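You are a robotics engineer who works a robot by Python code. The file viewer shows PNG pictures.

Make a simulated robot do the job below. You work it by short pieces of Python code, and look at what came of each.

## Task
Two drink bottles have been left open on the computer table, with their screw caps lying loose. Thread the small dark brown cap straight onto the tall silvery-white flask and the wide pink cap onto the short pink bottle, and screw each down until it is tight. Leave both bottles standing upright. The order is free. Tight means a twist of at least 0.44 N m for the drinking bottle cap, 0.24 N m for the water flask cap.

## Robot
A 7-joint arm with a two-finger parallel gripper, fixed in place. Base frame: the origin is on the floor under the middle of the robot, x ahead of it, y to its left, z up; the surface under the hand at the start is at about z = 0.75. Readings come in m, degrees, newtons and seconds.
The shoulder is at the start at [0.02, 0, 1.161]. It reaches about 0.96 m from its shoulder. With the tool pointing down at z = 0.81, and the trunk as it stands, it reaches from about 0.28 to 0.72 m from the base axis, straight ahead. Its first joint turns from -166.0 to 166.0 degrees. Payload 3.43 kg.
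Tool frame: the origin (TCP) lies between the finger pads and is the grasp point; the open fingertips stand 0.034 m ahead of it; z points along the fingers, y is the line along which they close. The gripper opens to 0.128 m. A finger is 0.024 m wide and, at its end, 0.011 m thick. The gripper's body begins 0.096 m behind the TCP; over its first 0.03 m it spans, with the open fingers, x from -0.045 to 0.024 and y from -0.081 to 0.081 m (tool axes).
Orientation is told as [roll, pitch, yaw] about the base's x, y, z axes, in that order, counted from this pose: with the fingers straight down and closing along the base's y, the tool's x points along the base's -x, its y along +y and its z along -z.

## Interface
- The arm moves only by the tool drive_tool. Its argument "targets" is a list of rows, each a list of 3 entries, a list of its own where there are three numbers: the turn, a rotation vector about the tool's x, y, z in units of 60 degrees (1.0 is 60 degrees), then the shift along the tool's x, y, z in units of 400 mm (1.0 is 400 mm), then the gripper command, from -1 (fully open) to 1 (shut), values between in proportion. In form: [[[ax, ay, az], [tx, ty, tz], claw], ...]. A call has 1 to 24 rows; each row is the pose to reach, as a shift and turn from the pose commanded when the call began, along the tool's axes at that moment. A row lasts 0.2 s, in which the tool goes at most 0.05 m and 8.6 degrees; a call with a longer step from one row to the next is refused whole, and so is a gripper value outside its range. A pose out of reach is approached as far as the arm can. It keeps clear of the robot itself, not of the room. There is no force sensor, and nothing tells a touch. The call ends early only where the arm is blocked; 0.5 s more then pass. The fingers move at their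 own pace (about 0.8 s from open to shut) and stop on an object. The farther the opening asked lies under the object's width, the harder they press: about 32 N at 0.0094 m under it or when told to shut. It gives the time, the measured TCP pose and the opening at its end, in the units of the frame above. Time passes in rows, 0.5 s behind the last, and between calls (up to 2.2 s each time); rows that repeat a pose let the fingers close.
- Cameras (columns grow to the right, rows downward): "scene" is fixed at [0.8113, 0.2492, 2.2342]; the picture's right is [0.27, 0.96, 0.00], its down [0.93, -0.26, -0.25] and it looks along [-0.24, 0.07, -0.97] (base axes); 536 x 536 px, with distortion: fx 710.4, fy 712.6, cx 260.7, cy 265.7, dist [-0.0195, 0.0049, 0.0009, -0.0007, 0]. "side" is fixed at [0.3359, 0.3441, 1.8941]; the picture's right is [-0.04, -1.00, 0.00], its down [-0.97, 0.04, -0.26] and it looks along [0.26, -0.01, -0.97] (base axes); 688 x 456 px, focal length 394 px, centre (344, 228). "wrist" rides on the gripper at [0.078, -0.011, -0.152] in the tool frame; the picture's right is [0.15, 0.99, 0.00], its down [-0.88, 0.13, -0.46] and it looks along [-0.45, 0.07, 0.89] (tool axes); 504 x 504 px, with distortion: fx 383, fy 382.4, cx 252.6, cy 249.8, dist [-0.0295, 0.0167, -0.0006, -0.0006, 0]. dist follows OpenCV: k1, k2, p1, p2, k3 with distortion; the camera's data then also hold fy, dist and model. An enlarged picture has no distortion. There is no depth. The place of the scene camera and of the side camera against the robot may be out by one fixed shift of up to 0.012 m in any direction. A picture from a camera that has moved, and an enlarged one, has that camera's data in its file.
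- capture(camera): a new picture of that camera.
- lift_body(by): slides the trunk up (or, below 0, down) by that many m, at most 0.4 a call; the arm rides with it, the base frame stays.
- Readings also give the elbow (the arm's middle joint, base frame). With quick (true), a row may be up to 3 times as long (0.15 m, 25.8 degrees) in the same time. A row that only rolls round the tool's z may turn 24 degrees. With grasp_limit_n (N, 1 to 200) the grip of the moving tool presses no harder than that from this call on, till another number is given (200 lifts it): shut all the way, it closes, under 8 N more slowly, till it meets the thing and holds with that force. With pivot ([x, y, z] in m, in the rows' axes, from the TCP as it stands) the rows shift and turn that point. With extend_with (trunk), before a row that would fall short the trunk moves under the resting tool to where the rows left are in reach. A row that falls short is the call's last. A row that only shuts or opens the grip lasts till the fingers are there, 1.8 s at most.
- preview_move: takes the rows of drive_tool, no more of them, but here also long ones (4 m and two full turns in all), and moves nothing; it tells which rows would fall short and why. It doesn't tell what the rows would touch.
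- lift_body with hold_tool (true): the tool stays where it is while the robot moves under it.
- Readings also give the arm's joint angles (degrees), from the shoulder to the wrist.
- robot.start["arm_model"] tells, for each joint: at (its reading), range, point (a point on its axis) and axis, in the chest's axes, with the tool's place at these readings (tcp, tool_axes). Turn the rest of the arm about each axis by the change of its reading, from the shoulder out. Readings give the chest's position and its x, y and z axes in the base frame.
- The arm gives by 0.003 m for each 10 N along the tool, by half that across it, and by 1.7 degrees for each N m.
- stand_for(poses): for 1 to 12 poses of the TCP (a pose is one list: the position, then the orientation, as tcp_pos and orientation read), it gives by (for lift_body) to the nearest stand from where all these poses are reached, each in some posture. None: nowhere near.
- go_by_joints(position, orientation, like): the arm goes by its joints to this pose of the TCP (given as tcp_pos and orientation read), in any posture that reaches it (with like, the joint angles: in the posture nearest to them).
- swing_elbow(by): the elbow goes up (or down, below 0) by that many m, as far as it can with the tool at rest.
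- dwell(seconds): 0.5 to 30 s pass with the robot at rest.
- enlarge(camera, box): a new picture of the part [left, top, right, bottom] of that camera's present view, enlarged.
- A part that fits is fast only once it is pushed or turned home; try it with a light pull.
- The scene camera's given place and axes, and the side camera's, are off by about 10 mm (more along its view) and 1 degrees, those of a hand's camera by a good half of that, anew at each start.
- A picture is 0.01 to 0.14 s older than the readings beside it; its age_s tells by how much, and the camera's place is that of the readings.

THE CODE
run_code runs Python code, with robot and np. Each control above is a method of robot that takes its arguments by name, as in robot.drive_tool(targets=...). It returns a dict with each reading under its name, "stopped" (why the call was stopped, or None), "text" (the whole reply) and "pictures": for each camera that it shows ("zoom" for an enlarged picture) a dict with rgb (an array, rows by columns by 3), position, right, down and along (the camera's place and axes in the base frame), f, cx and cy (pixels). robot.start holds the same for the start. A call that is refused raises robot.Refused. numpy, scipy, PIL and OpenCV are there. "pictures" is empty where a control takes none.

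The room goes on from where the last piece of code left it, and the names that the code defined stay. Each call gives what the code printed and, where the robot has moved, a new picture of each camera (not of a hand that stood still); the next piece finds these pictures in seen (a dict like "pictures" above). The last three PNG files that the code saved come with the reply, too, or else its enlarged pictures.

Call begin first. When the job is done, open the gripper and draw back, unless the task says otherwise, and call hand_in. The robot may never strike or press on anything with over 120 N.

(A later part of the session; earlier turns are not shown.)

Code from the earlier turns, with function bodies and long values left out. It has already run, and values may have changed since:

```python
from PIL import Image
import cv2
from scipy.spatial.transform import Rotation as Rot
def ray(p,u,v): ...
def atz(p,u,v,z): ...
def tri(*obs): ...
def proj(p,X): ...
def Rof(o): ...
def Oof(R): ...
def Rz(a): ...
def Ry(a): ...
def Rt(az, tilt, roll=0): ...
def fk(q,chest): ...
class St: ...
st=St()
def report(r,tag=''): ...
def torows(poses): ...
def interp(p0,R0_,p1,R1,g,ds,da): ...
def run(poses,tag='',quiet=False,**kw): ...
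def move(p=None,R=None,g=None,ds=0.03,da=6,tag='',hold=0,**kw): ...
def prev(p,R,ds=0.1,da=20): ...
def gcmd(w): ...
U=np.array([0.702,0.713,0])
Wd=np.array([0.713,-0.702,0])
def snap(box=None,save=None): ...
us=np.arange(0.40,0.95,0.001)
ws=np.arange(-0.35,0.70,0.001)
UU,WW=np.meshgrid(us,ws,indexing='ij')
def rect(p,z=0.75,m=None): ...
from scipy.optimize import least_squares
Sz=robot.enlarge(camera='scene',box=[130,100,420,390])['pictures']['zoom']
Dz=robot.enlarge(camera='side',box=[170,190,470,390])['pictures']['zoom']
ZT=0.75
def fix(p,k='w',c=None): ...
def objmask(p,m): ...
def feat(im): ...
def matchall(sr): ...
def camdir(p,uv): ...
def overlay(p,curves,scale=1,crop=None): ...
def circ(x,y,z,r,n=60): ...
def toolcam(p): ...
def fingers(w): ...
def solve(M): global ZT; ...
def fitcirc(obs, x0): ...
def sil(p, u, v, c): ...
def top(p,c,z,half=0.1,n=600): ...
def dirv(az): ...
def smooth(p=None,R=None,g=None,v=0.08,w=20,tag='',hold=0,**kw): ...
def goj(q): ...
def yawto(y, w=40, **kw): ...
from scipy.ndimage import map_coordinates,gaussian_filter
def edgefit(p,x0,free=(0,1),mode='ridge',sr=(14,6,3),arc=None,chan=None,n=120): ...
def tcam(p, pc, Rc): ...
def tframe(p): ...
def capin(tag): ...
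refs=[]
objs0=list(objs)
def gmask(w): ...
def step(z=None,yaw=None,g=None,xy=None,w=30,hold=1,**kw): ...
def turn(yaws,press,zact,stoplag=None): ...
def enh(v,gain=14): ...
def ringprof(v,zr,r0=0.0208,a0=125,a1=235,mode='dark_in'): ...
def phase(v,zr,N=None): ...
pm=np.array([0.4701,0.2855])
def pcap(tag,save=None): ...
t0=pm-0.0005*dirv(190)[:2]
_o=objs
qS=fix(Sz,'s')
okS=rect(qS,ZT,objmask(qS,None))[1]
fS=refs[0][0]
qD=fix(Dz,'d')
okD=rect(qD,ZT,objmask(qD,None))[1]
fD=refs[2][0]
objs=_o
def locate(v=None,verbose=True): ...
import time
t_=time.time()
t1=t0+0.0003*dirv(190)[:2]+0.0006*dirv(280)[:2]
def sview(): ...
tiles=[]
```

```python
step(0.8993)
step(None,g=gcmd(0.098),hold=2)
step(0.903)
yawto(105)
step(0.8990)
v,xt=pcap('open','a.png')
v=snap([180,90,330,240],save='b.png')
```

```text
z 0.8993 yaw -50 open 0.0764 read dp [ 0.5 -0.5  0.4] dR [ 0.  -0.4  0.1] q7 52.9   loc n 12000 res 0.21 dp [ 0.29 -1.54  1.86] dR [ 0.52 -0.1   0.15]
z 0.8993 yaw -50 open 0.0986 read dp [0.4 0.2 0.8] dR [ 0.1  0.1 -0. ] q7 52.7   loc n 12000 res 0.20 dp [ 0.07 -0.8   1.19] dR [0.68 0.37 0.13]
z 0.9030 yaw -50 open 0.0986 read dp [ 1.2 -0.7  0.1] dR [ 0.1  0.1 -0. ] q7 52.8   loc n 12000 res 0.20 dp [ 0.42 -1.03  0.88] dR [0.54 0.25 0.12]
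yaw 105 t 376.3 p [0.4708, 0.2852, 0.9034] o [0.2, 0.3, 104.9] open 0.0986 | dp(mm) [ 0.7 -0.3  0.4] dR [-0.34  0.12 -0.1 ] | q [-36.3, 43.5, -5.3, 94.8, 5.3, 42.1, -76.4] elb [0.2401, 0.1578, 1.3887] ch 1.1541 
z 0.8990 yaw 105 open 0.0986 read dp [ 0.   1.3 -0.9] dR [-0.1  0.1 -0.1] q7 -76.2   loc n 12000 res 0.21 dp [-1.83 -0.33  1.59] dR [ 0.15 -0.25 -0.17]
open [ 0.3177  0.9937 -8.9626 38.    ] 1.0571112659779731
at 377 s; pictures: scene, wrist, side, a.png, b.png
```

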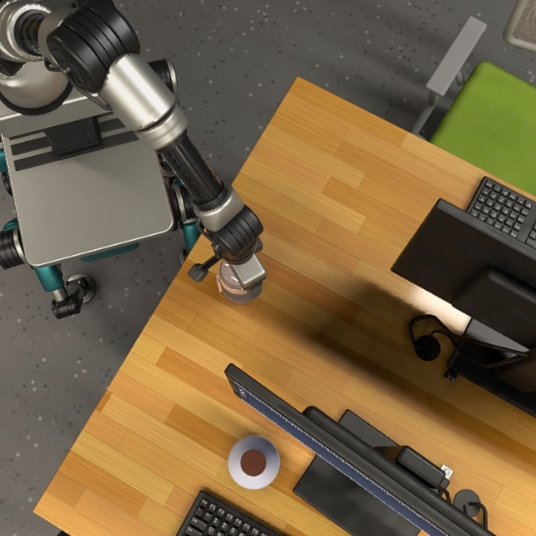

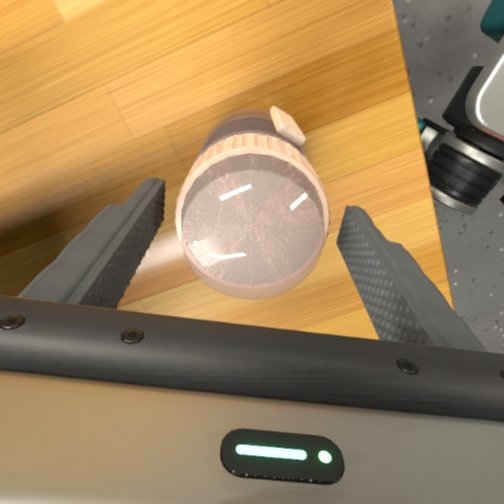

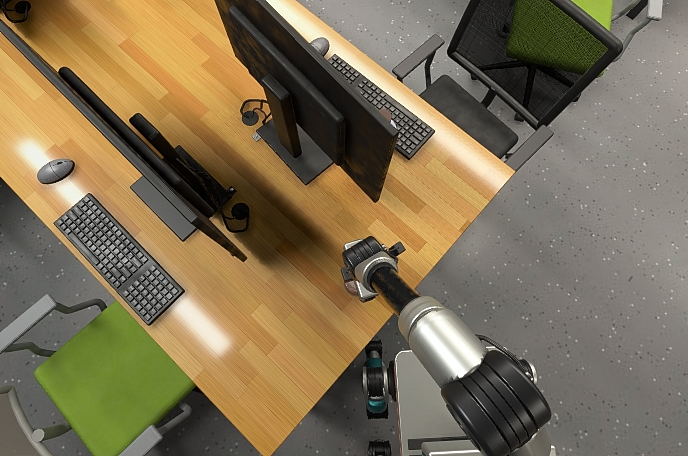

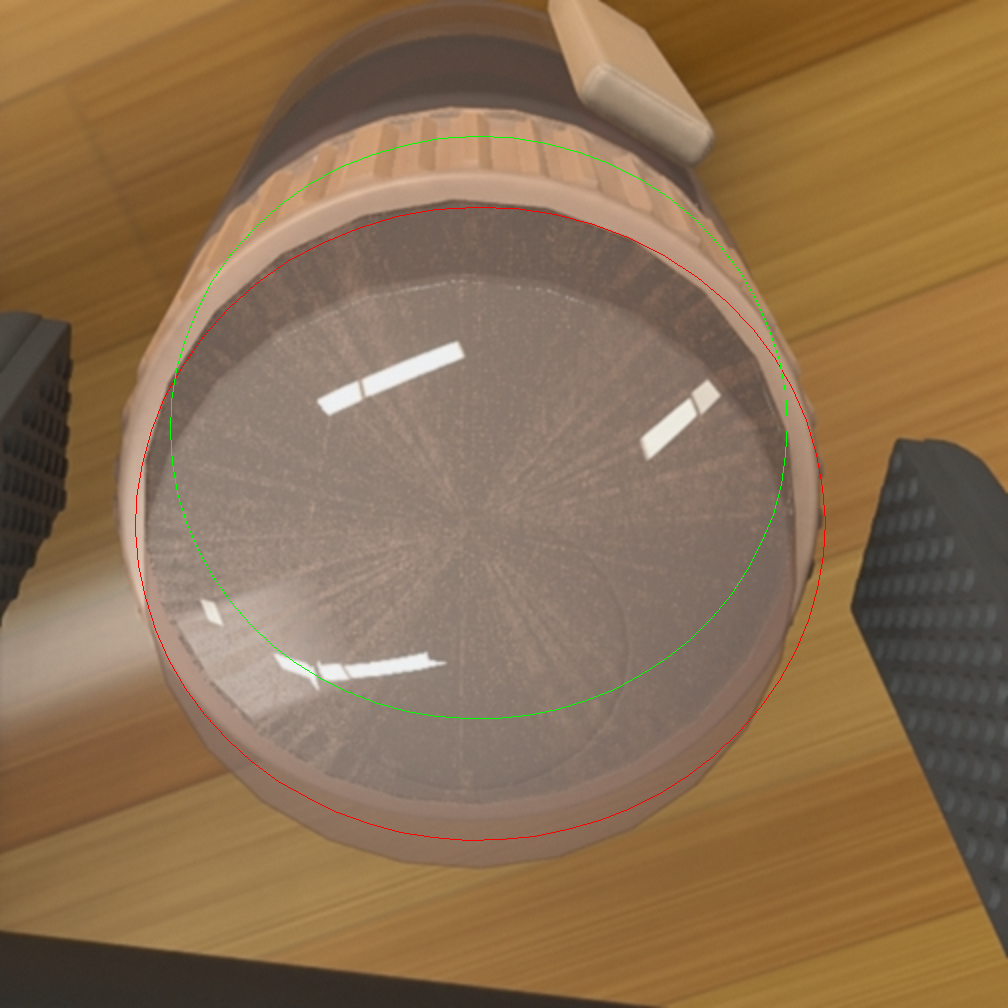

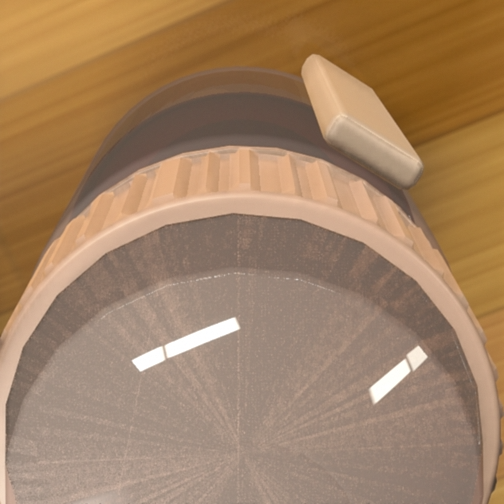

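```python
def pcap(tag,save=None,x0=(0,0),z=-.009):
    v=snap([150,100,370,320]);q=tframe(v)
    xt,e=edgefit(q,[x0[0],x0[1],z,.038],free=(0,1),mode='out_dark',sr=(6,4,3),chan=(0,0.3,0.7),arc=[(100,260)]);print(tag,xt*1000,e)
    if save: overlay(q,[(circ(*xt),'red'),(circ(xt[0],xt[1],xt[2]-.0315,.039),'lime')],2).save(save)
    return v,xt
v,xt=pcap('open','a.png',(-0.0035,-0.0007))
pm2=st.p[:2]+(Rz(105)@np.array([xt[0],xt[1]-0.0002,0]))[:2];print(pm2)
step(None,xy=pm2)
v,xt=pcap('open','b.png')
```

```text
open [-3.0072 -0.8358 -9.     38.    ] 0.2995185607411294
[0.4719 0.2829]
z 0.8990 yaw 105 open 0.0986 read dp [-0.8 -0.3 -0.1] dR [-0.1  0.1 -0.1] q7 -76.5   loc n 12000 res 0.23 dp [-3.71 -2.43  1.27] dR [ 0.61 -0.45 -0.17]
open [ 0.1814 -0.3192 -9.     38.    ] 0.505144997193147
at 378 s; pictures: scene, wrist, side, a.png, b.png
```

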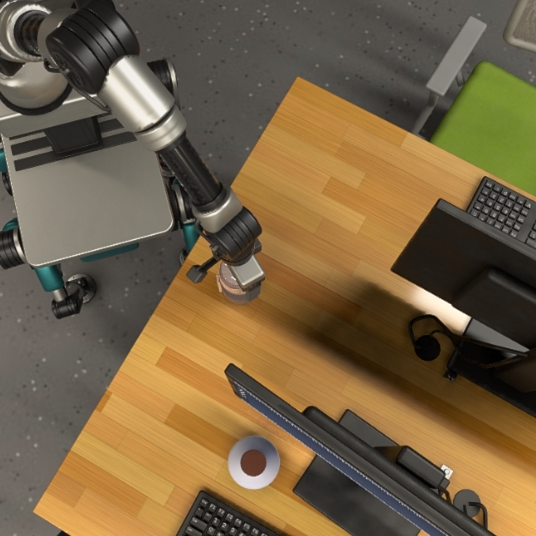

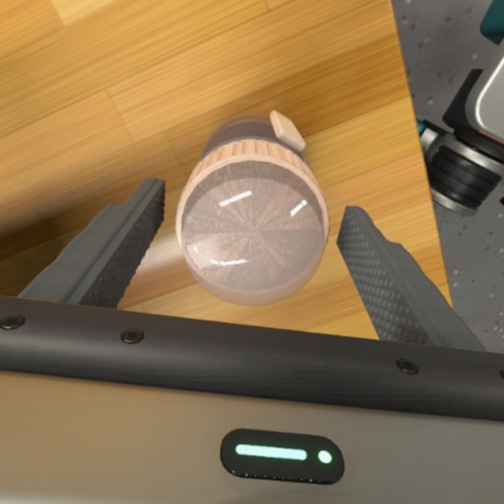

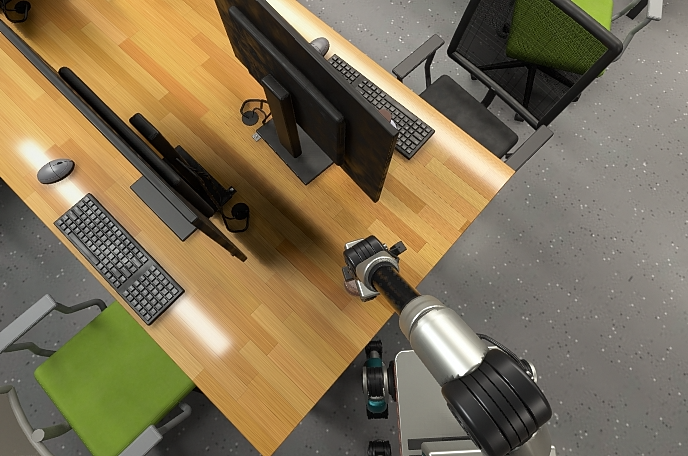

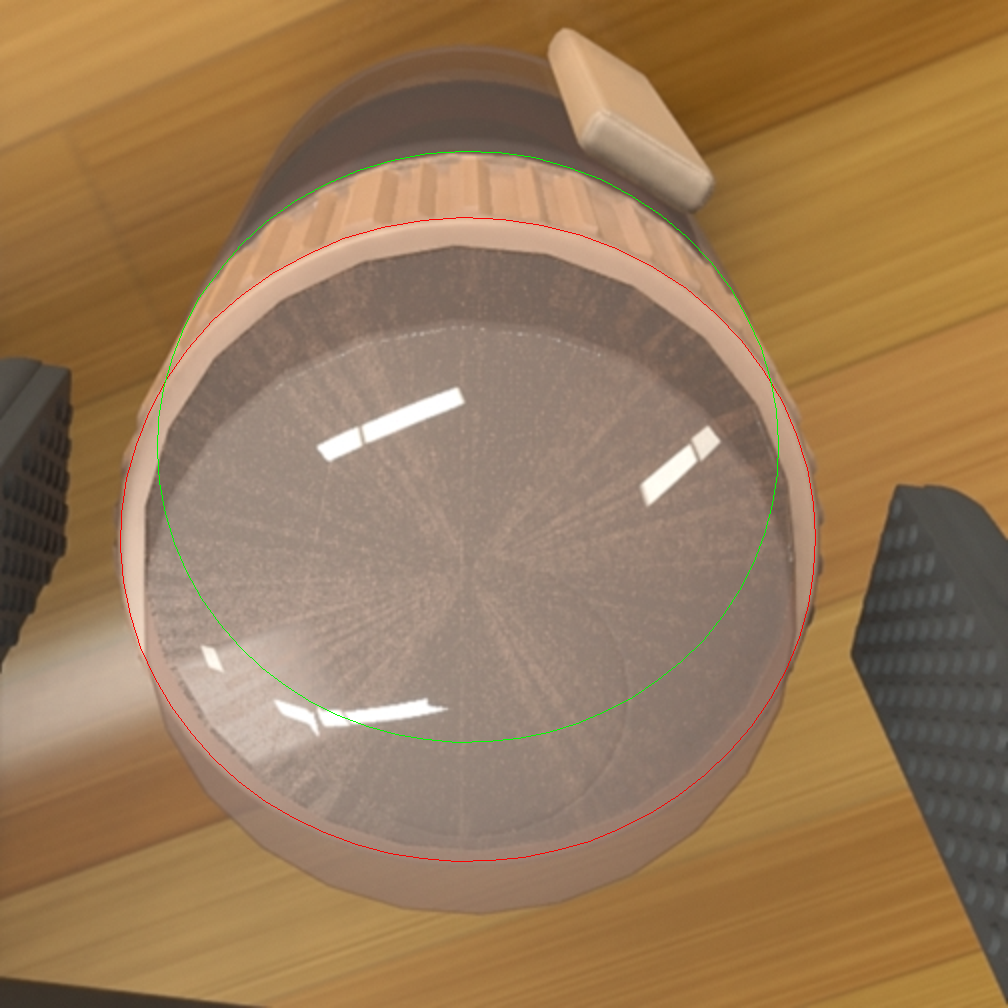

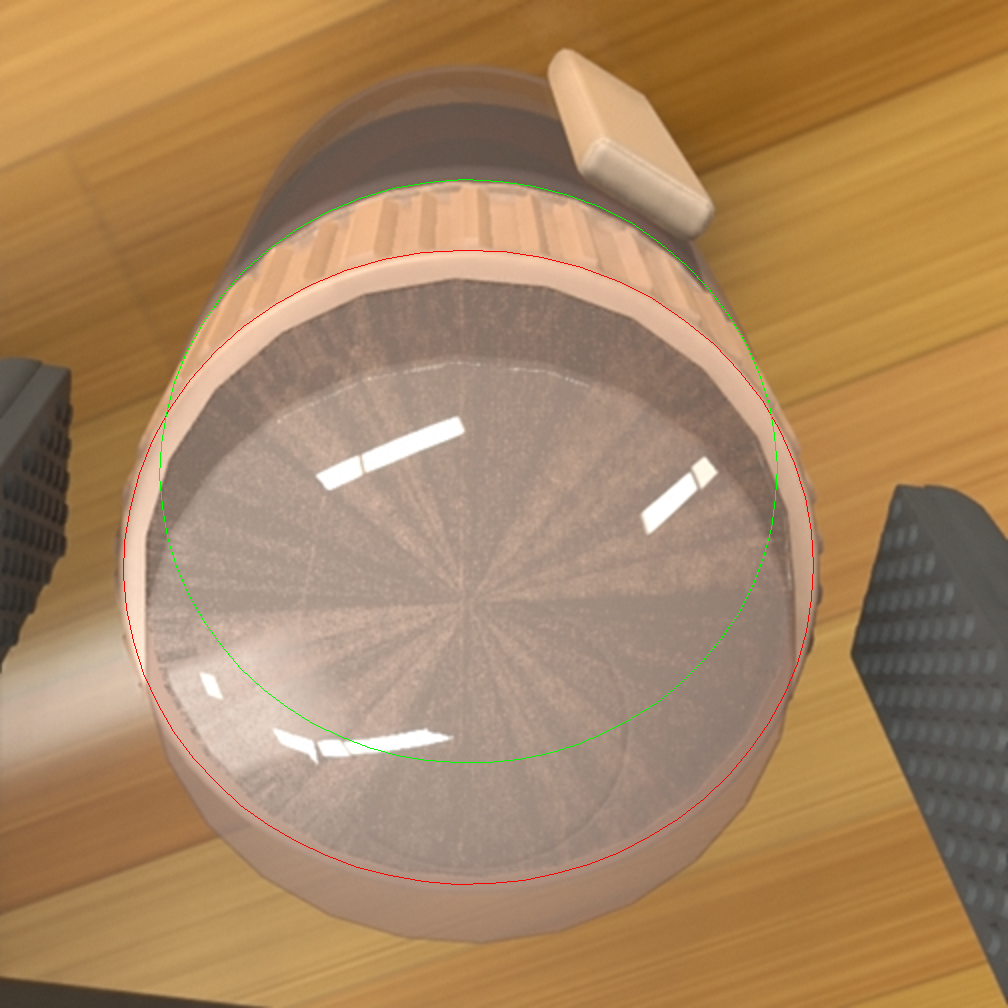

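```python
PB=[180,90,330,240]
def polar(v,z,r0,r1,a0,a1):
    q=tframe(v);t=np.radians(np.arange(a0,a1,0.1));rs=np.linspace(r0,r1,10)
    P=np.stack([rs[None]*np.cos(t)[:,None],rs[None]*np.sin(t)[:,None],z+0*rs[None]*t[:,None]],-1)
    uv=proj(q,P.reshape(-1,3)).reshape(len(t),len(rs),2)
    return np.degrees(t),np.stack([map_coordinates(v['rgb'][...,c].astype(float),[uv[...,1],uv[...,0]],order=1,mode='nearest').mean(1) for c in range(3)],1)
def strap(v):
    t,c=polar(v,-0.0465,.0425,.0445,125,235);b=c[:,2];th=(np.percentile(b,92)+np.percentile(b,50))/2
    from scipy.ndimage import label
    L,n=label(b>th);k=np.argmax(np.bincount(L)[1:])+1;tt=t[L==k]
    t2,c2=polar(v,-0.024,.0382,.0388,150,210);g=c2.mean(1);g=g-gaussian_filter(g,60)
    Ns=np.arange(24,60);A=np.array([(g*np.exp(-1j*n*np.radians(t2-180))).mean() for n in Ns]);N=40
    return 'strap %.1f..%.1f mid %.2f'%(tt[0],tt[-1],(tt[0]+tt[-1])/2)
def ribrow(v): return v['rgb'][40:260]
run([(st.p,st.R,gcmd(w)) for w in (0.084,0.078,0.07)],quiet=True);step(None,g=1.0,hold=2)
v=snap(PB);print(strap(v));T=[ribrow(v)]
step(0.8990-0.012);v=snap(PB);print(strap(v));T.append(ribrow(v))
for y in range(99,62,-6):
    o=step(None,y,w=10);v=snap(PB);print('      ',strap(v));T.append(ribrow(v))
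    if o[5]>1.3: break
while len(T)%3: T.append(T[0]*0)
Image.fromarray(np.vstack([np.hstack(T[i:i+3]) for i in range(0,len(T),3)])).save('a.png')
```

```text
z 0.8990 yaw 105 open 0.0766 read dp [-0.4 -0.4  0.2] dR [-0.1 -0.  -0.1] q7 -76.6   loc n 12000 res 0.22 dp [-2.61 -0.54  1.04] dR [ 0.03 -0.44 -0.2 ]
strap 147.0..171.5 mid 159.25
z 0.8870 yaw 105 open 0.0766 read dp [ 0.9  1.2 11.7] dR [-0.1  0.2 -0.1] q7 -76.5   loc n 12000 res 0.22 dp [-1.45 -0.3  12.75] dR [ 0.2  -0.25 -0.22]
strap 146.9..171.5 mid 159.20
z 0.8870 yaw 99 open 0.0766 read dp [ 0.9  1.1 11.7] dR [-0.1  0.2  0.4] q7 -72.1   loc n 12000 res 0.22 dp [-2.33 -1.86 12.82] dR [ 0.67 -0.37  0.39]
       strap 152.2..176.2 mid 164.20
z 0.8870 yaw 93 open 0.0766 read dp [ 0.9  1.2 11.6] dR [-0.1  0.2  0.3] q7 -67.0   loc n 12000 res 0.21 dp [-2.38 -1.64 12.63] dR [ 0.65 -0.35  0.28]
       strap 158.4..181.6 mid 170.00
z 0.8870 yaw 87 open 0.0766 read dp [ 0.8  1.2 11.5] dR [-0.1  0.2  0.2] q7 -62.1   loc n 12000 res 0.21 dp [-2.87 -1.59 12.61] dR [ 0.58 -0.39  0.33]
       strap 164.3..186.9 mid 175.60
z 0.8870 yaw 81 open 0.0766 read dp [ 1.   1.3 11.5] dR [-0.1  0.3  0.4] q7 -57.2   loc n 12000 res 0.20 dp [-2.45 -1.05 12.32] dR [ 0.42 -0.19  0.44]
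       strap 170.0..192.2 mid 181.10
z 0.8870 yaw 75 open 0.0766 read dp [ 1.3  1.4 11.4] dR [0.1 0.2 0.8] q7 -53.6   loc n 12000 res 0.19 dp [-1.66 -0.15 12.04] dR [ 0.25 -0.15  0.9 ]
       strap 173.7..195.8 mid 184.75
z 0.8870 yaw 69 open 0.0766 read dp [ 1.8  1.2 11.3] dR [0.  0.1 0.5] q7 -48.4   loc n 12000 res 0.18 dp [-0.11 -0.16 11.7 ] dR [ 0.03 -0.06  0.62]
       strap 175.1..197.0 mid 186.05
z 0.8870 yaw 63 open 0.0766 read dp [ 2.   0.4 10.7] dR [0.  0.1 0.6] q7 -43.5   loc n 12000 res 0.18 dp [ 0.14  0.22 11.58] dR [0.01 0.09 0.65]
       strap 175.7..197.6 mid 186.65
at 390 s; pictures: scene, wrist, side, a.png
```

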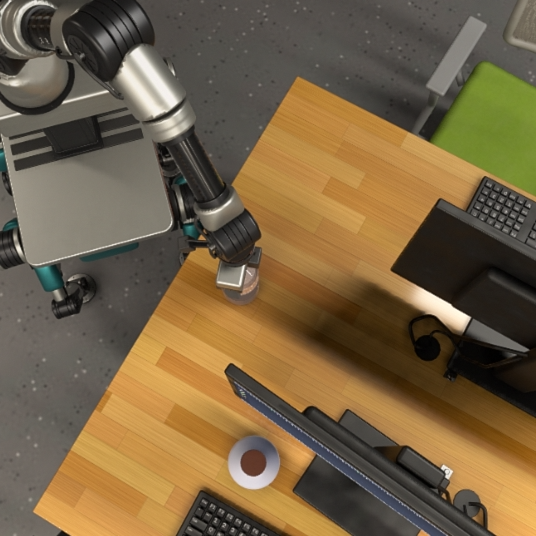

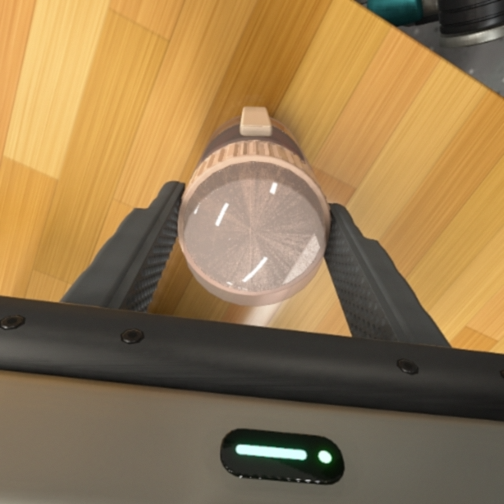

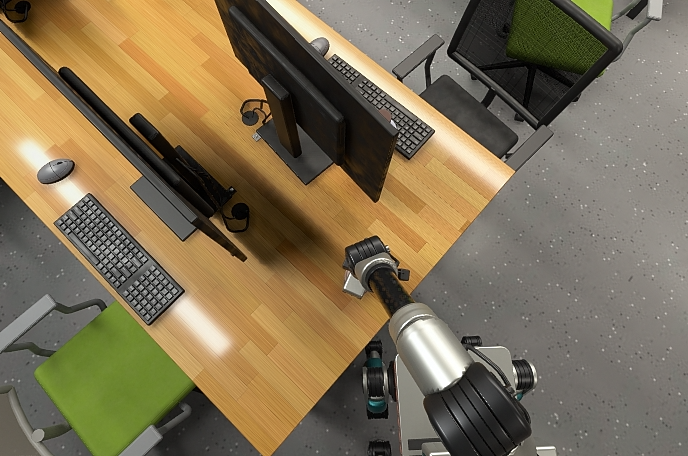

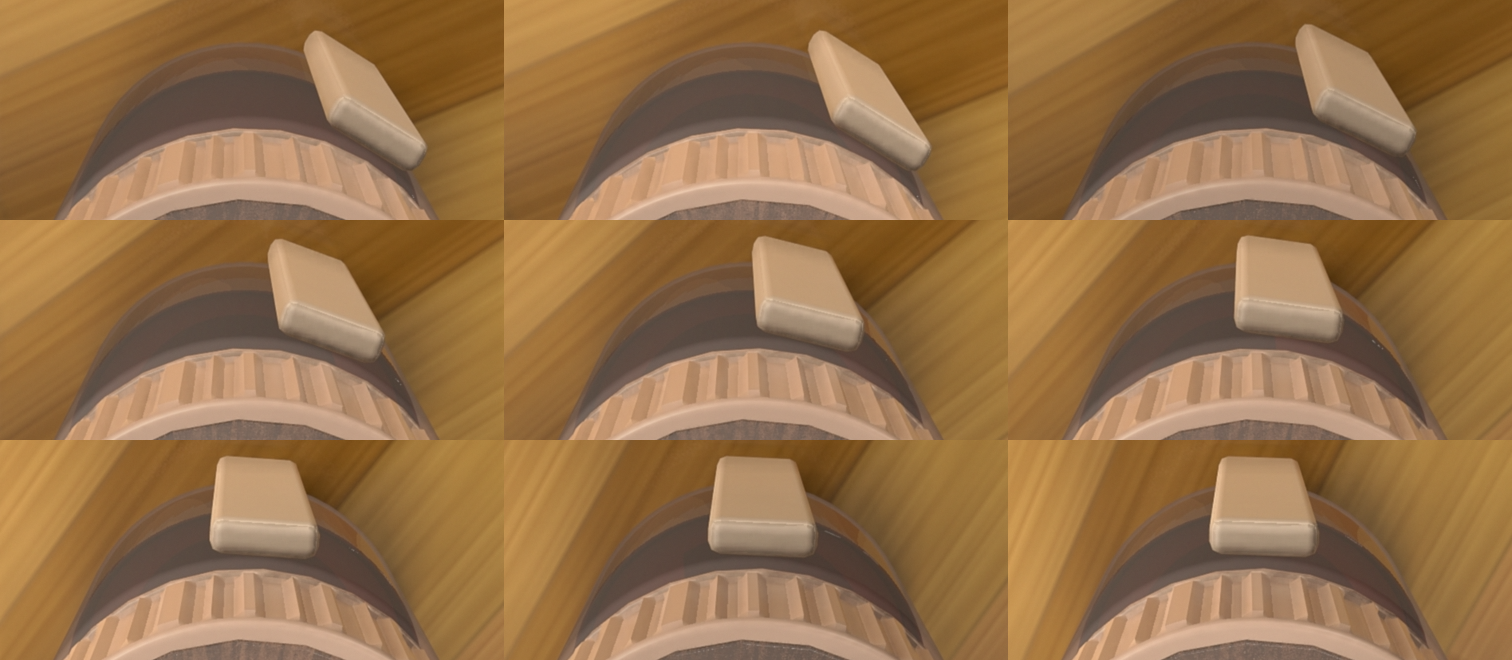

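```python
T=[]
step(0.8986-0.017);v=snap(PB);print(strap(v));T.append(ribrow(v))
for y in range(60,44,-3):
    o=step(None,y,w=8);v=snap(PB);print('      ',strap(v));T.append(ribrow(v))
    if o[5]>1.6: break
while len(T)%3: T.append(T[0]*0)
Image.fromarray(np.vstack([np.hstack(T[i:i+3]) for i in range(0,len(T),3)])).save('a.png')
```

```text
z 0.8816 yaw 63 open 0.0766 read dp [ 2.   0.4 16. ] dR [0.1 0.  0.3] q7 -43.4   loc n 12000 res 0.18 dp [ 0.05  0.13 16.89] dR [0.12 0.03 0.39]
strap 175.6..197.6 mid 186.60
z 0.8816 yaw 60 open 0.0766 read dp [ 2.   0.5 15.8] dR [ 0.2 -0.   1.1] q7 -41.5   loc n 12000 res 0.18 dp [-0.23  0.1  16.73] dR [ 0.24 -0.18  1.03]
       strap 177.7..199.7 mid 188.70
z 0.8816 yaw 57 open 0.0765 read dp [ 2.1  2.5 15.6] dR [ 0.3 -0.2  1. ] q7 -38.9   loc n 12000 res 0.16 dp [-0.11  1.25 16.64] dR [ 0.19 -0.25  1.13]
       strap 177.9..199.9 mid 188.90
z 0.8816 yaw 54 open 0.0765 read dp [ 1.5  2.6 15.7] dR [ 0.3 -0.2  0.7] q7 -36.2   loc n 12000 res 0.17 dp [-0.68  1.27 16.7 ] dR [ 0.24 -0.32  0.95]
       strap 178.2..200.1 mid 189.15
z 0.8816 yaw 51 open 0.0765 read dp [ 2.   2.4 15.7] dR [ 0.4 -0.5  1. ] q7 -33.8   loc n 12000 res 0.17 dp [-0.27  1.04 16.62] dR [ 0.28 -0.45  1.07]
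       strap 178.2..200.1 mid 189.15
z 0.8816 yaw 48 open 0.0765 read dp [ 3.8  1.7 16.2] dR [ 0.3 -0.5  0.9] q7 -31.1   loc n 12000 res 0.20 dp [-0.4   0.62 16.74] dR [ 0.21 -0.57  0.84]
       strap 178.5..200.4 mid 189.45
z 0.8816 yaw 45 open 0.0765 read dp [ 3.9  1.5 16.1] dR [ 0.3 -0.3  1. ] q7 -28.8   loc n 12000 res 0.18 dp [-1.28 -1.03 16.51] dR [ 0.27 -0.43  0.95]
       strap 179.2..201.0 mid 190.10
at 396 s; pictures: scene, wrist, side, a.png
```

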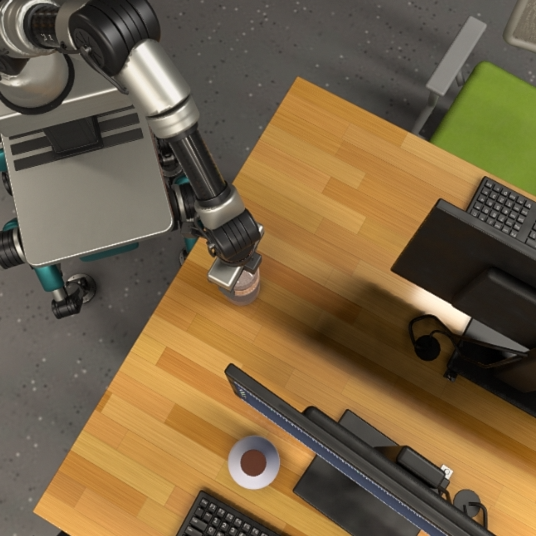

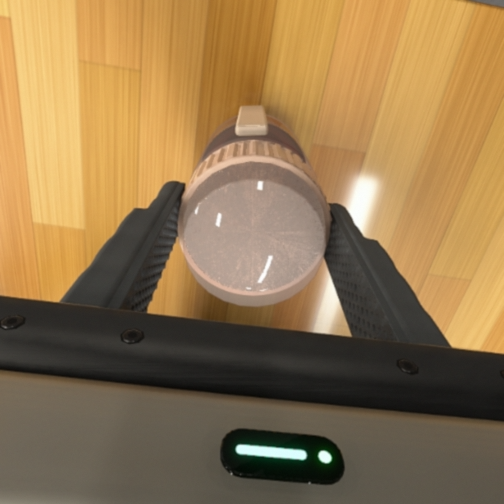

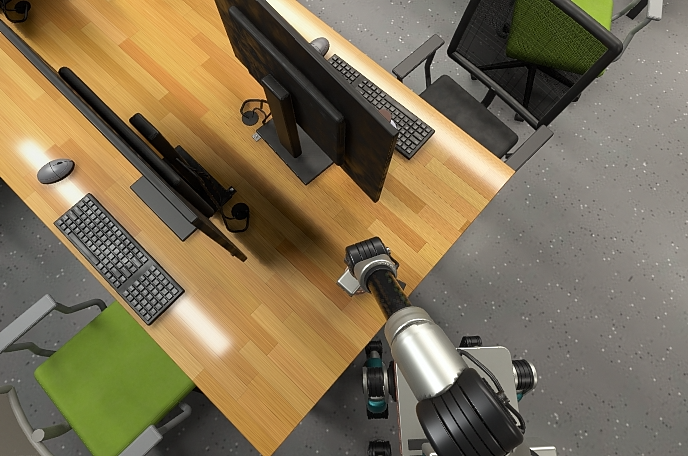

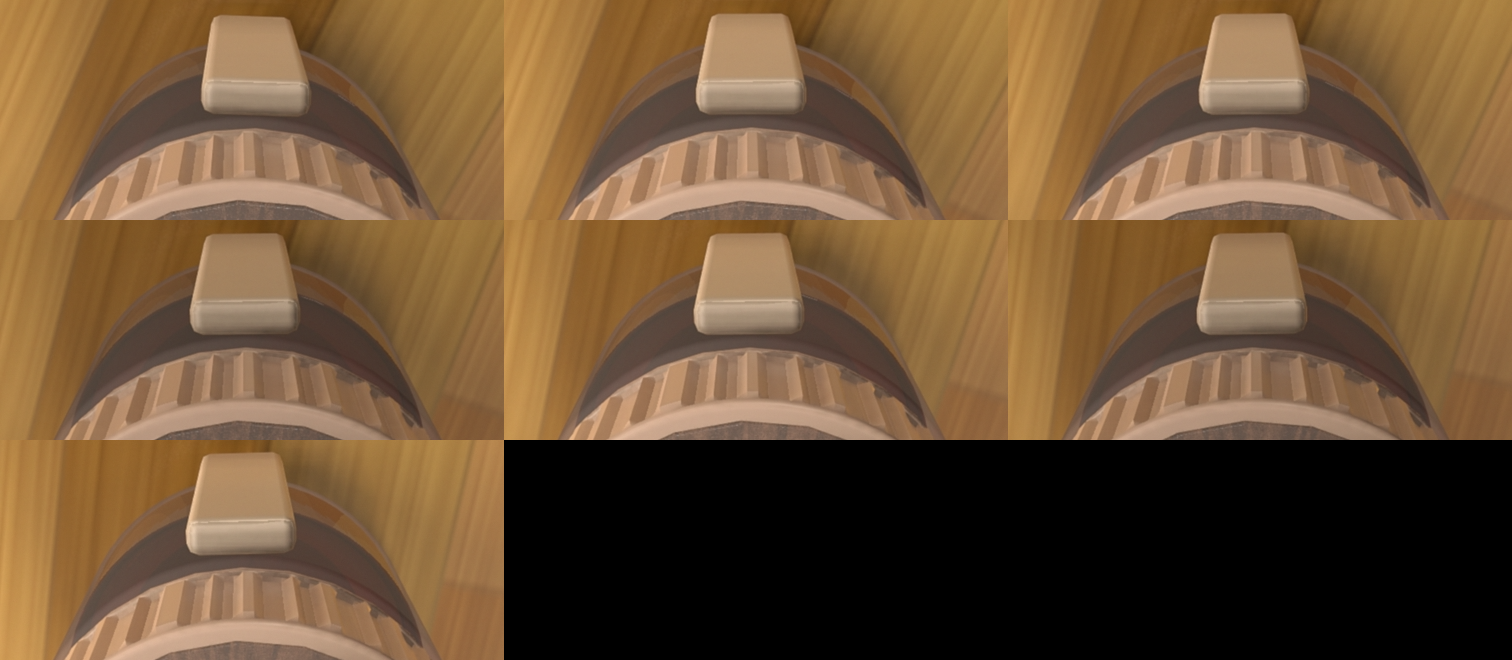

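```python
T=[]
step(0.8980-0.0215,xy=pm2+np.array([0.001,0.0007]));v=snap(PB);print(strap(v));T.append(ribrow(v))
for y in range(42,29,-3):
    o=step(None,y,w=8);v=snap(PB);print('      ',strap(v));T.append(ribrow(v))
    if o[5]>1.7 or o[2]<18.5: break
while len(T)%3: T.append(T[0]*0)
Image.fromarray(np.vstack([np.hstack(T[i:i+3]) for i in range(0,len(T),3)])).save('a.png')
```

```text
z 0.8765 yaw 45 open 0.0771 read dp [ 1.5  0.6 19.9] dR [ 0.4 -0.4  0.2] q7 -28.2   loc n 12000 res 0.18 dp [-2.74 -2.67 20.15] dR [ 0.35 -0.38  0.26]
strap 179.4..201.5 mid 190.45
z 0.8765 yaw 42 open 0.0764 read dp [ 2.6  2.4 17.3] dR [ 0.5 -0.4  0.7] q7 -26.3   loc n 12000 res 0.17 dp [ 0.17  0.12 18.19] dR [ 0.48 -0.49  0.85]
       strap 180.5..202.7 mid 191.60
at 398 s; pictures: scene, wrist, side, a.png
```

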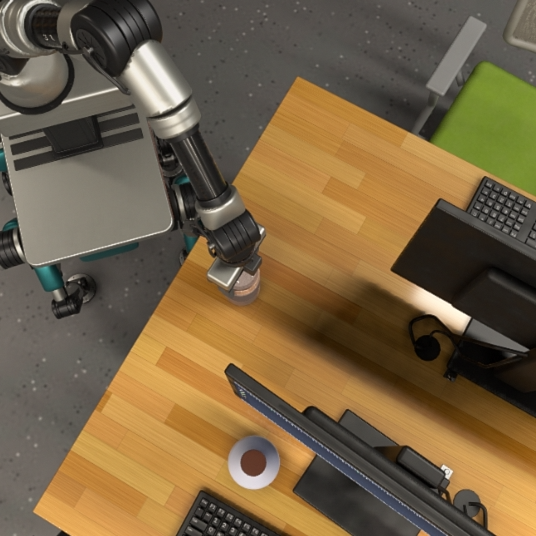

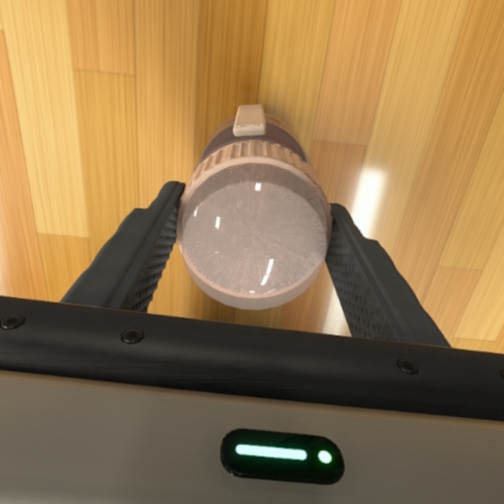

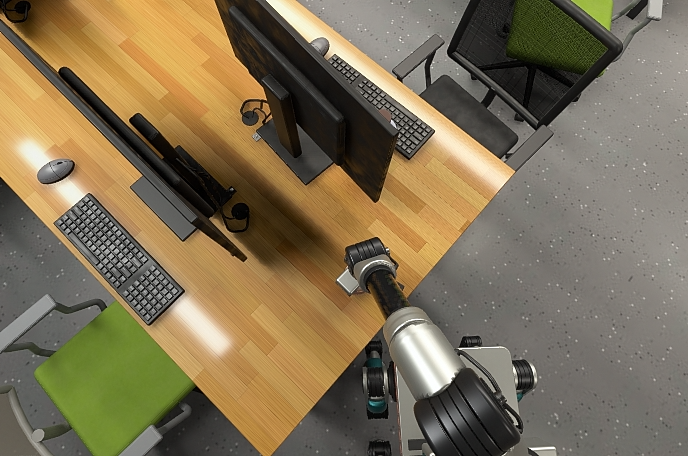

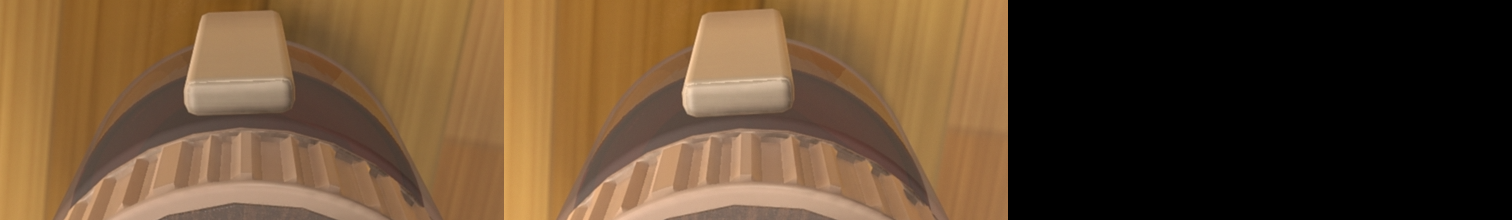

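```python
step(0.8940);v=snap(PB);print(strap(v))
step(None,g=gcmd(0.098),hold=2)
step(0.8985);v=snap(PB,save='a.png');print(strap(v))
v,xt=pcap('open',None,(0.0,0.0),z=-0.0085)
step(None,57)
for y in (54,51,48,45,42): step(None,y,w=8)
v,xt=pcap('open','b.png',xt[:2],z=-0.0085)
```

```text
z 0.8940 yaw 42 open 0.0764 read dp [ 0.4 -1.2  1.8] dR [ 0.2 -0.2 -0.2] q7 -25.3   loc n 12000 res 0.23 dp [-7.89 -6.11  0.97] dR [ 0.11 -0.26 -0.17]
strap 180.5..202.7 mid 191.60
z 0.8940 yaw 42 open 0.0985 read dp [ 0.3 -1.3  1.8] dR [ 0.1 -0.1 -0.2] q7 -25.3   loc n 12000 res 0.22 dp [-6.91 -5.52  0.9 ] dR [ 0.13 -0.19 -0.23]
z 0.8985 yaw 42 open 0.0985 read dp [-0.5  0.3  0.1] dR [ 0.1 -0.1 -0.2] q7 -25.1   loc n 12000 res 0.18 dp [-4.51 -3.14  0.29] dR [ 0.14 -0.14 -0.15]
strap 180.5..202.0 mid 191.25
open [-0.9008  0.5066 -8.5    38.    ] 0.2643384704236238
z 0.8985 yaw 57 open 0.0985 read dp [-0.4  0.   0.4] dR [ 0.2 -0.1 -0.2] q7 -38.5   loc n 12000 res 0.18 dp [-2.75 -1.35  0.96] dR [ 0.13 -0.23 -0.04]
z 0.8985 yaw 54 open 0.0985 read dp [-0.3  0.1  0.6] dR [ 0.2 -0.2  0. ] q7 -36.1   loc n 12000 res 0.18 dp [-2.75 -1.44  1.1 ] dR [ 0.17 -0.2   0.14]
z 0.8985 yaw 51 open 0.0985 read dp [ 0.1 -0.6 -0.2] dR [ 0.1 -0.1  0.3] q7 -33.7   loc n 12000 res 0.20 dp [-3.69 -1.89  1.23] dR [ 0.08 -0.26  0.38]
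z 0.8985 yaw 48 open 0.0985 read dp [ 0.1 -0.8  0.3] dR [ 0.1 -0.1 -0. ] q7 -31.1   loc n 12000 res 0.19 dp [-3.71 -3.17  0.27] dR [ 0.13 -0.22 -0.  ]
z 0.8985 yaw 45 open 0.0985 read dp [-0.4  0.2 -0.3] dR [ 0.1 -0.1  0.3] q7 -28.6   loc n 12000 res 0.18 dp [-3.67 -2.51  0.41] dR [ 0.15 -0.13  0.26]
z 0.8985 yaw 42 open 0.0985 read dp [-0.2 -0.1 -0.2] dR [ 0.1 -0.1  0.2] q7 -26.1   loc n 12000 res 0.18 dp [-4.04 -3.4   0.44] dR [ 0.13 -0.11  0.23]
open [-0.7034  0.9347 -8.5    38.    ] 0.46311526068955317
at 408 s; pictures: scene, wrist, side, a.png, b.png
```

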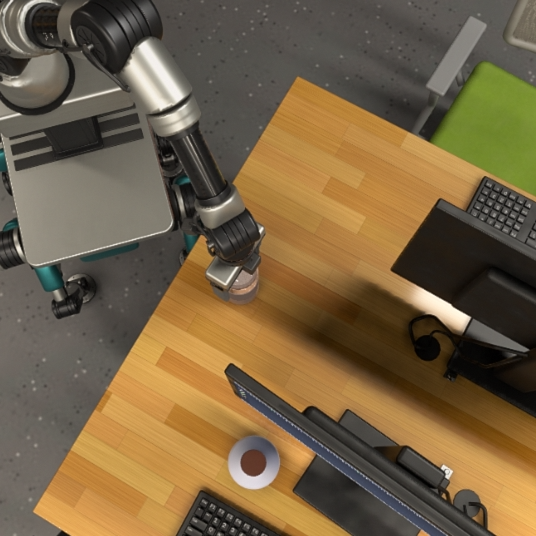

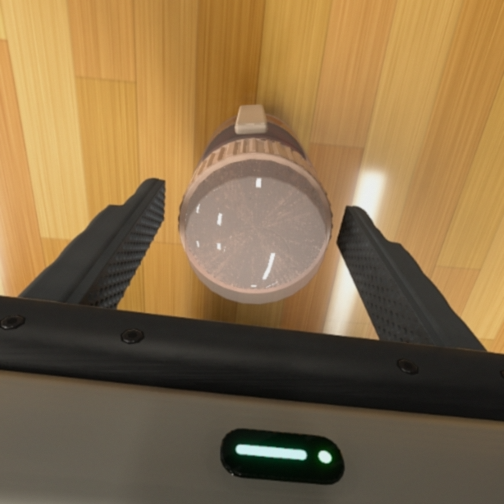

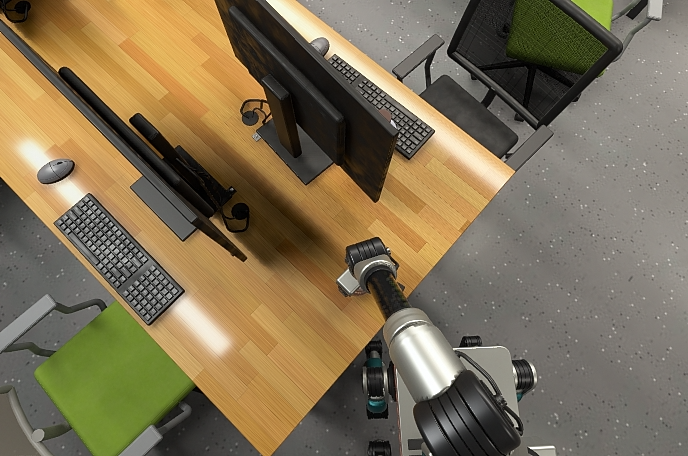

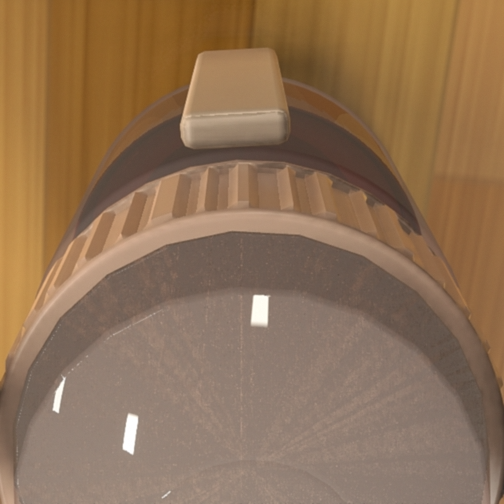

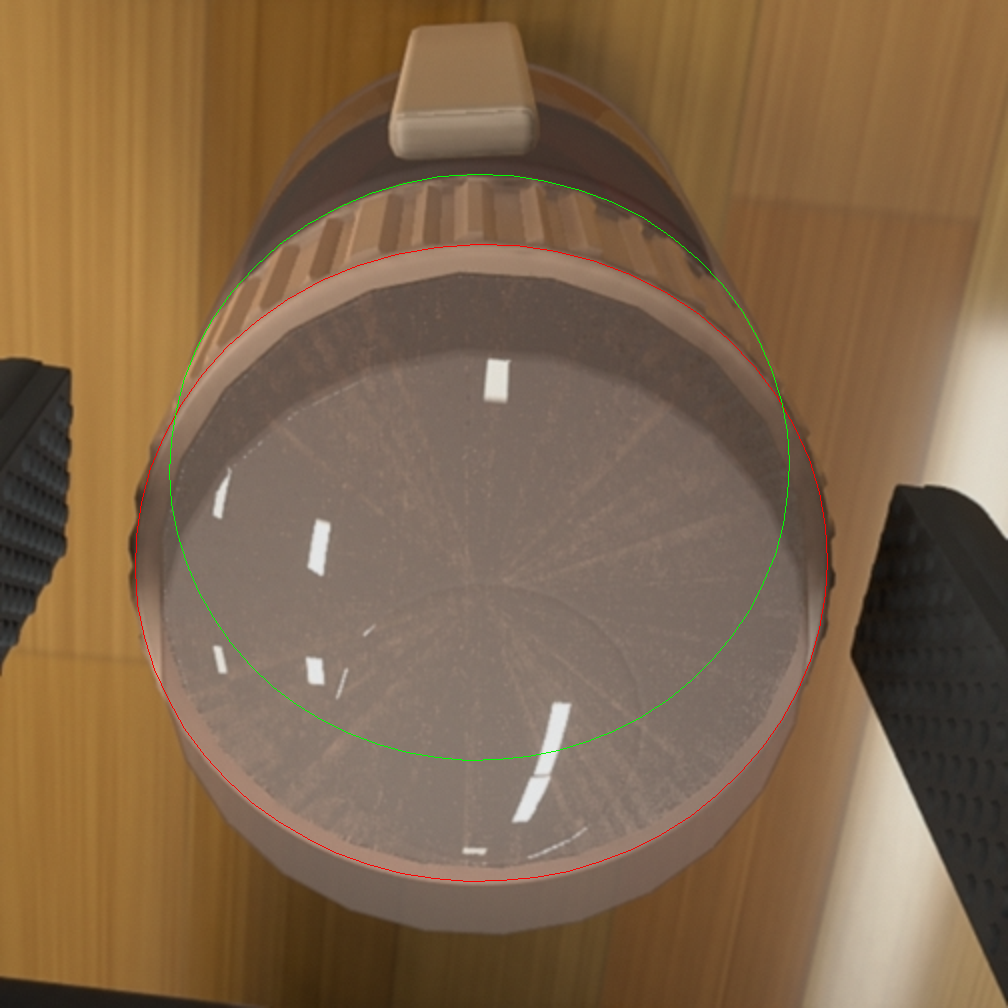

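```python
pm3=st.p[:2]+(Rz(42)@np.array([-0.0008,0.0005,0]))[:2]
step(0.9260,xy=pm3)
run([(st.p,st.R,gcmd(w)) for w in (0.082,0.074,0.068,0.062)],'close');step(None,g=1.0,hold=2)
v=snap([150,70,370,290],save='a.png')
r=robot.enlarge(camera='scene',box=[200,235,280,315]);Image.fromarray(r['pictures']['zoom']['rgb']).save('b.png')
```

```text
z 0.9260 yaw 42 open 0.0985 read dp [0.4 0.8 0.3] dR [ 0.2 -0.2  0.1] q7 -25.0   loc n 12000 res 0.17 dp [-2.44 -1.57  0.16] dR [ 0.16 -0.14  0.12]
close t 411.8 p [0.4723, 0.2841, 0.9262] o [0.0, -0.3, 42.1] open 0.0693 | dp(mm) [0.4 0.7 0.2] dR [ 0.2  -0.22  0.1 ] | q [-47.4, 42.7, -21.3, 95.1, 20.3, 45.7, -25.0] elb [0.2142, 0.1879, 1.3971] ch 1.1546 
z 0.9260 yaw 42 open 0.0690 read dp [0.4 0.7 0.2] dR [ 0.2 -0.2  0.1] q7 -25.0   loc n 12000 res 0.17 dp [-1.96 -1.21  0.21] dR [ 0.17 -0.14  0.08]
at 413 s; pictures: scene, wrist, side, a.png, b.png
```

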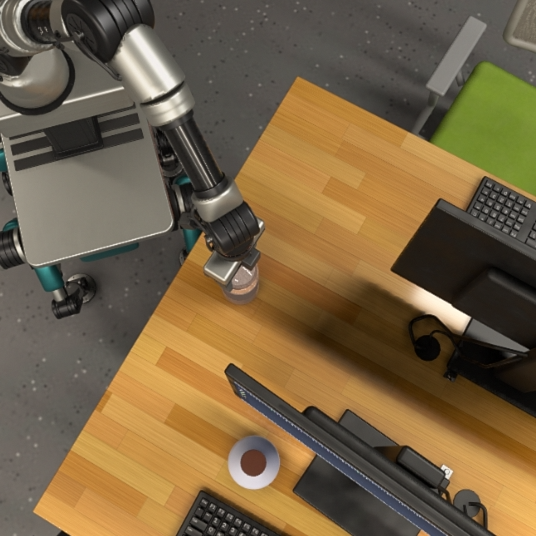

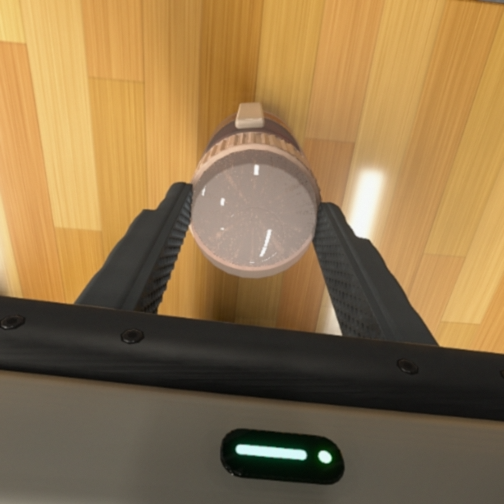

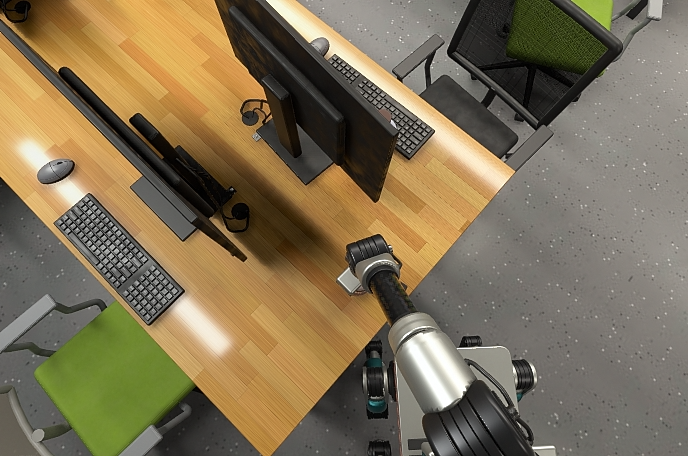

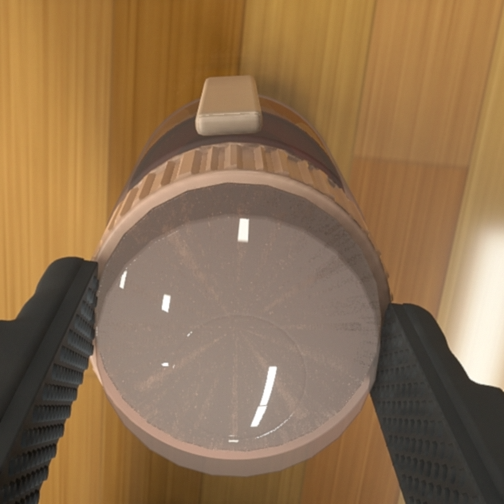

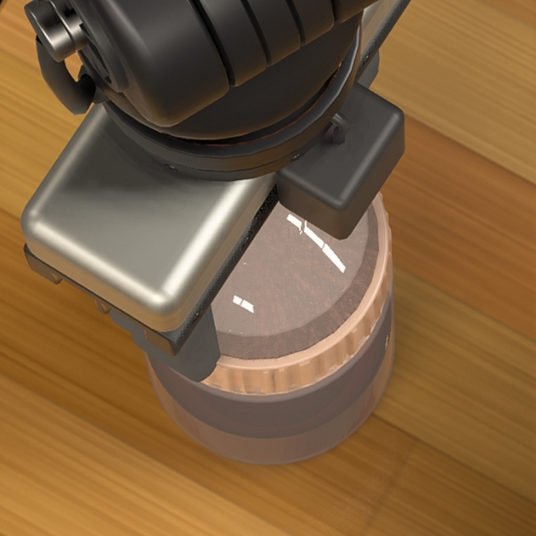

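```python
step(None,g=gcmd(0.0725),hold=1)
for z in (0.9245,0.923,0.9215,0.920,0.9185):
    o=step(z)
    if o[2]>2.5: break
zl=st.p[2]+o[2]/1e3;print('ledge',zl)
step(None,g=1.0,hold=2)
v=snap([150,70,370,290],save='a.png')
```

```text
z 0.9260 yaw 42 open 0.0720 read dp [0.4 0.7 0.2] dR [ 0.2 -0.2  0.1] q7 -25.0   loc n 12000 res 0.18 dp [-1.96 -1.21  0.24] dR [ 0.17 -0.13  0.08]
z 0.9245 yaw 42 open 0.0720 read dp [-0.5 -0.4  0.6] dR [ 0.2 -0.2  0.1] q7 -25.1   loc n 12000 res 0.17 dp [-2.57 -1.72  0.83] dR [ 0.16 -0.16  0.08]
z 0.9230 yaw 42 open 0.0720 read dp [0.4 0.8 1.1] dR [ 0.2 -0.2  0.1] q7 -25.0   loc n 12000 res 0.17 dp [-1.99 -0.99  1.08] dR [ 0.16 -0.13  0.05]
z 0.9215 yaw 42 open 0.0724 read dp [-0.2  0.8  1.3] dR [ 0.2 -0.4  0.1] q7 -25.0   loc n 12000 res 0.18 dp [-1.85 -0.9   1.6 ] dR [ 0.14 -0.2   0.07]
z 0.9200 yaw 42 open 0.0721 read dp [-0.2  0.7  2.7] dR [ 0.2 -0.2  0.1] q7 -25.0   loc n 12000 res 0.18 dp [-1.89 -1.05  3.  ] dR [ 0.16 -0.14  0.07]
ledge 0.9229952110669742
z 0.9200 yaw 42 open 0.0699 read dp [-0.   0.7  2.7] dR [ 0.1 -0.1  0.1] q7 -25.0   loc n 12000 res 0.18 dp [-1.85 -1.28  3.  ] dR [ 0.1  -0.07  0.08]
at 416 s; pictures: scene, wrist, side, a.png
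```

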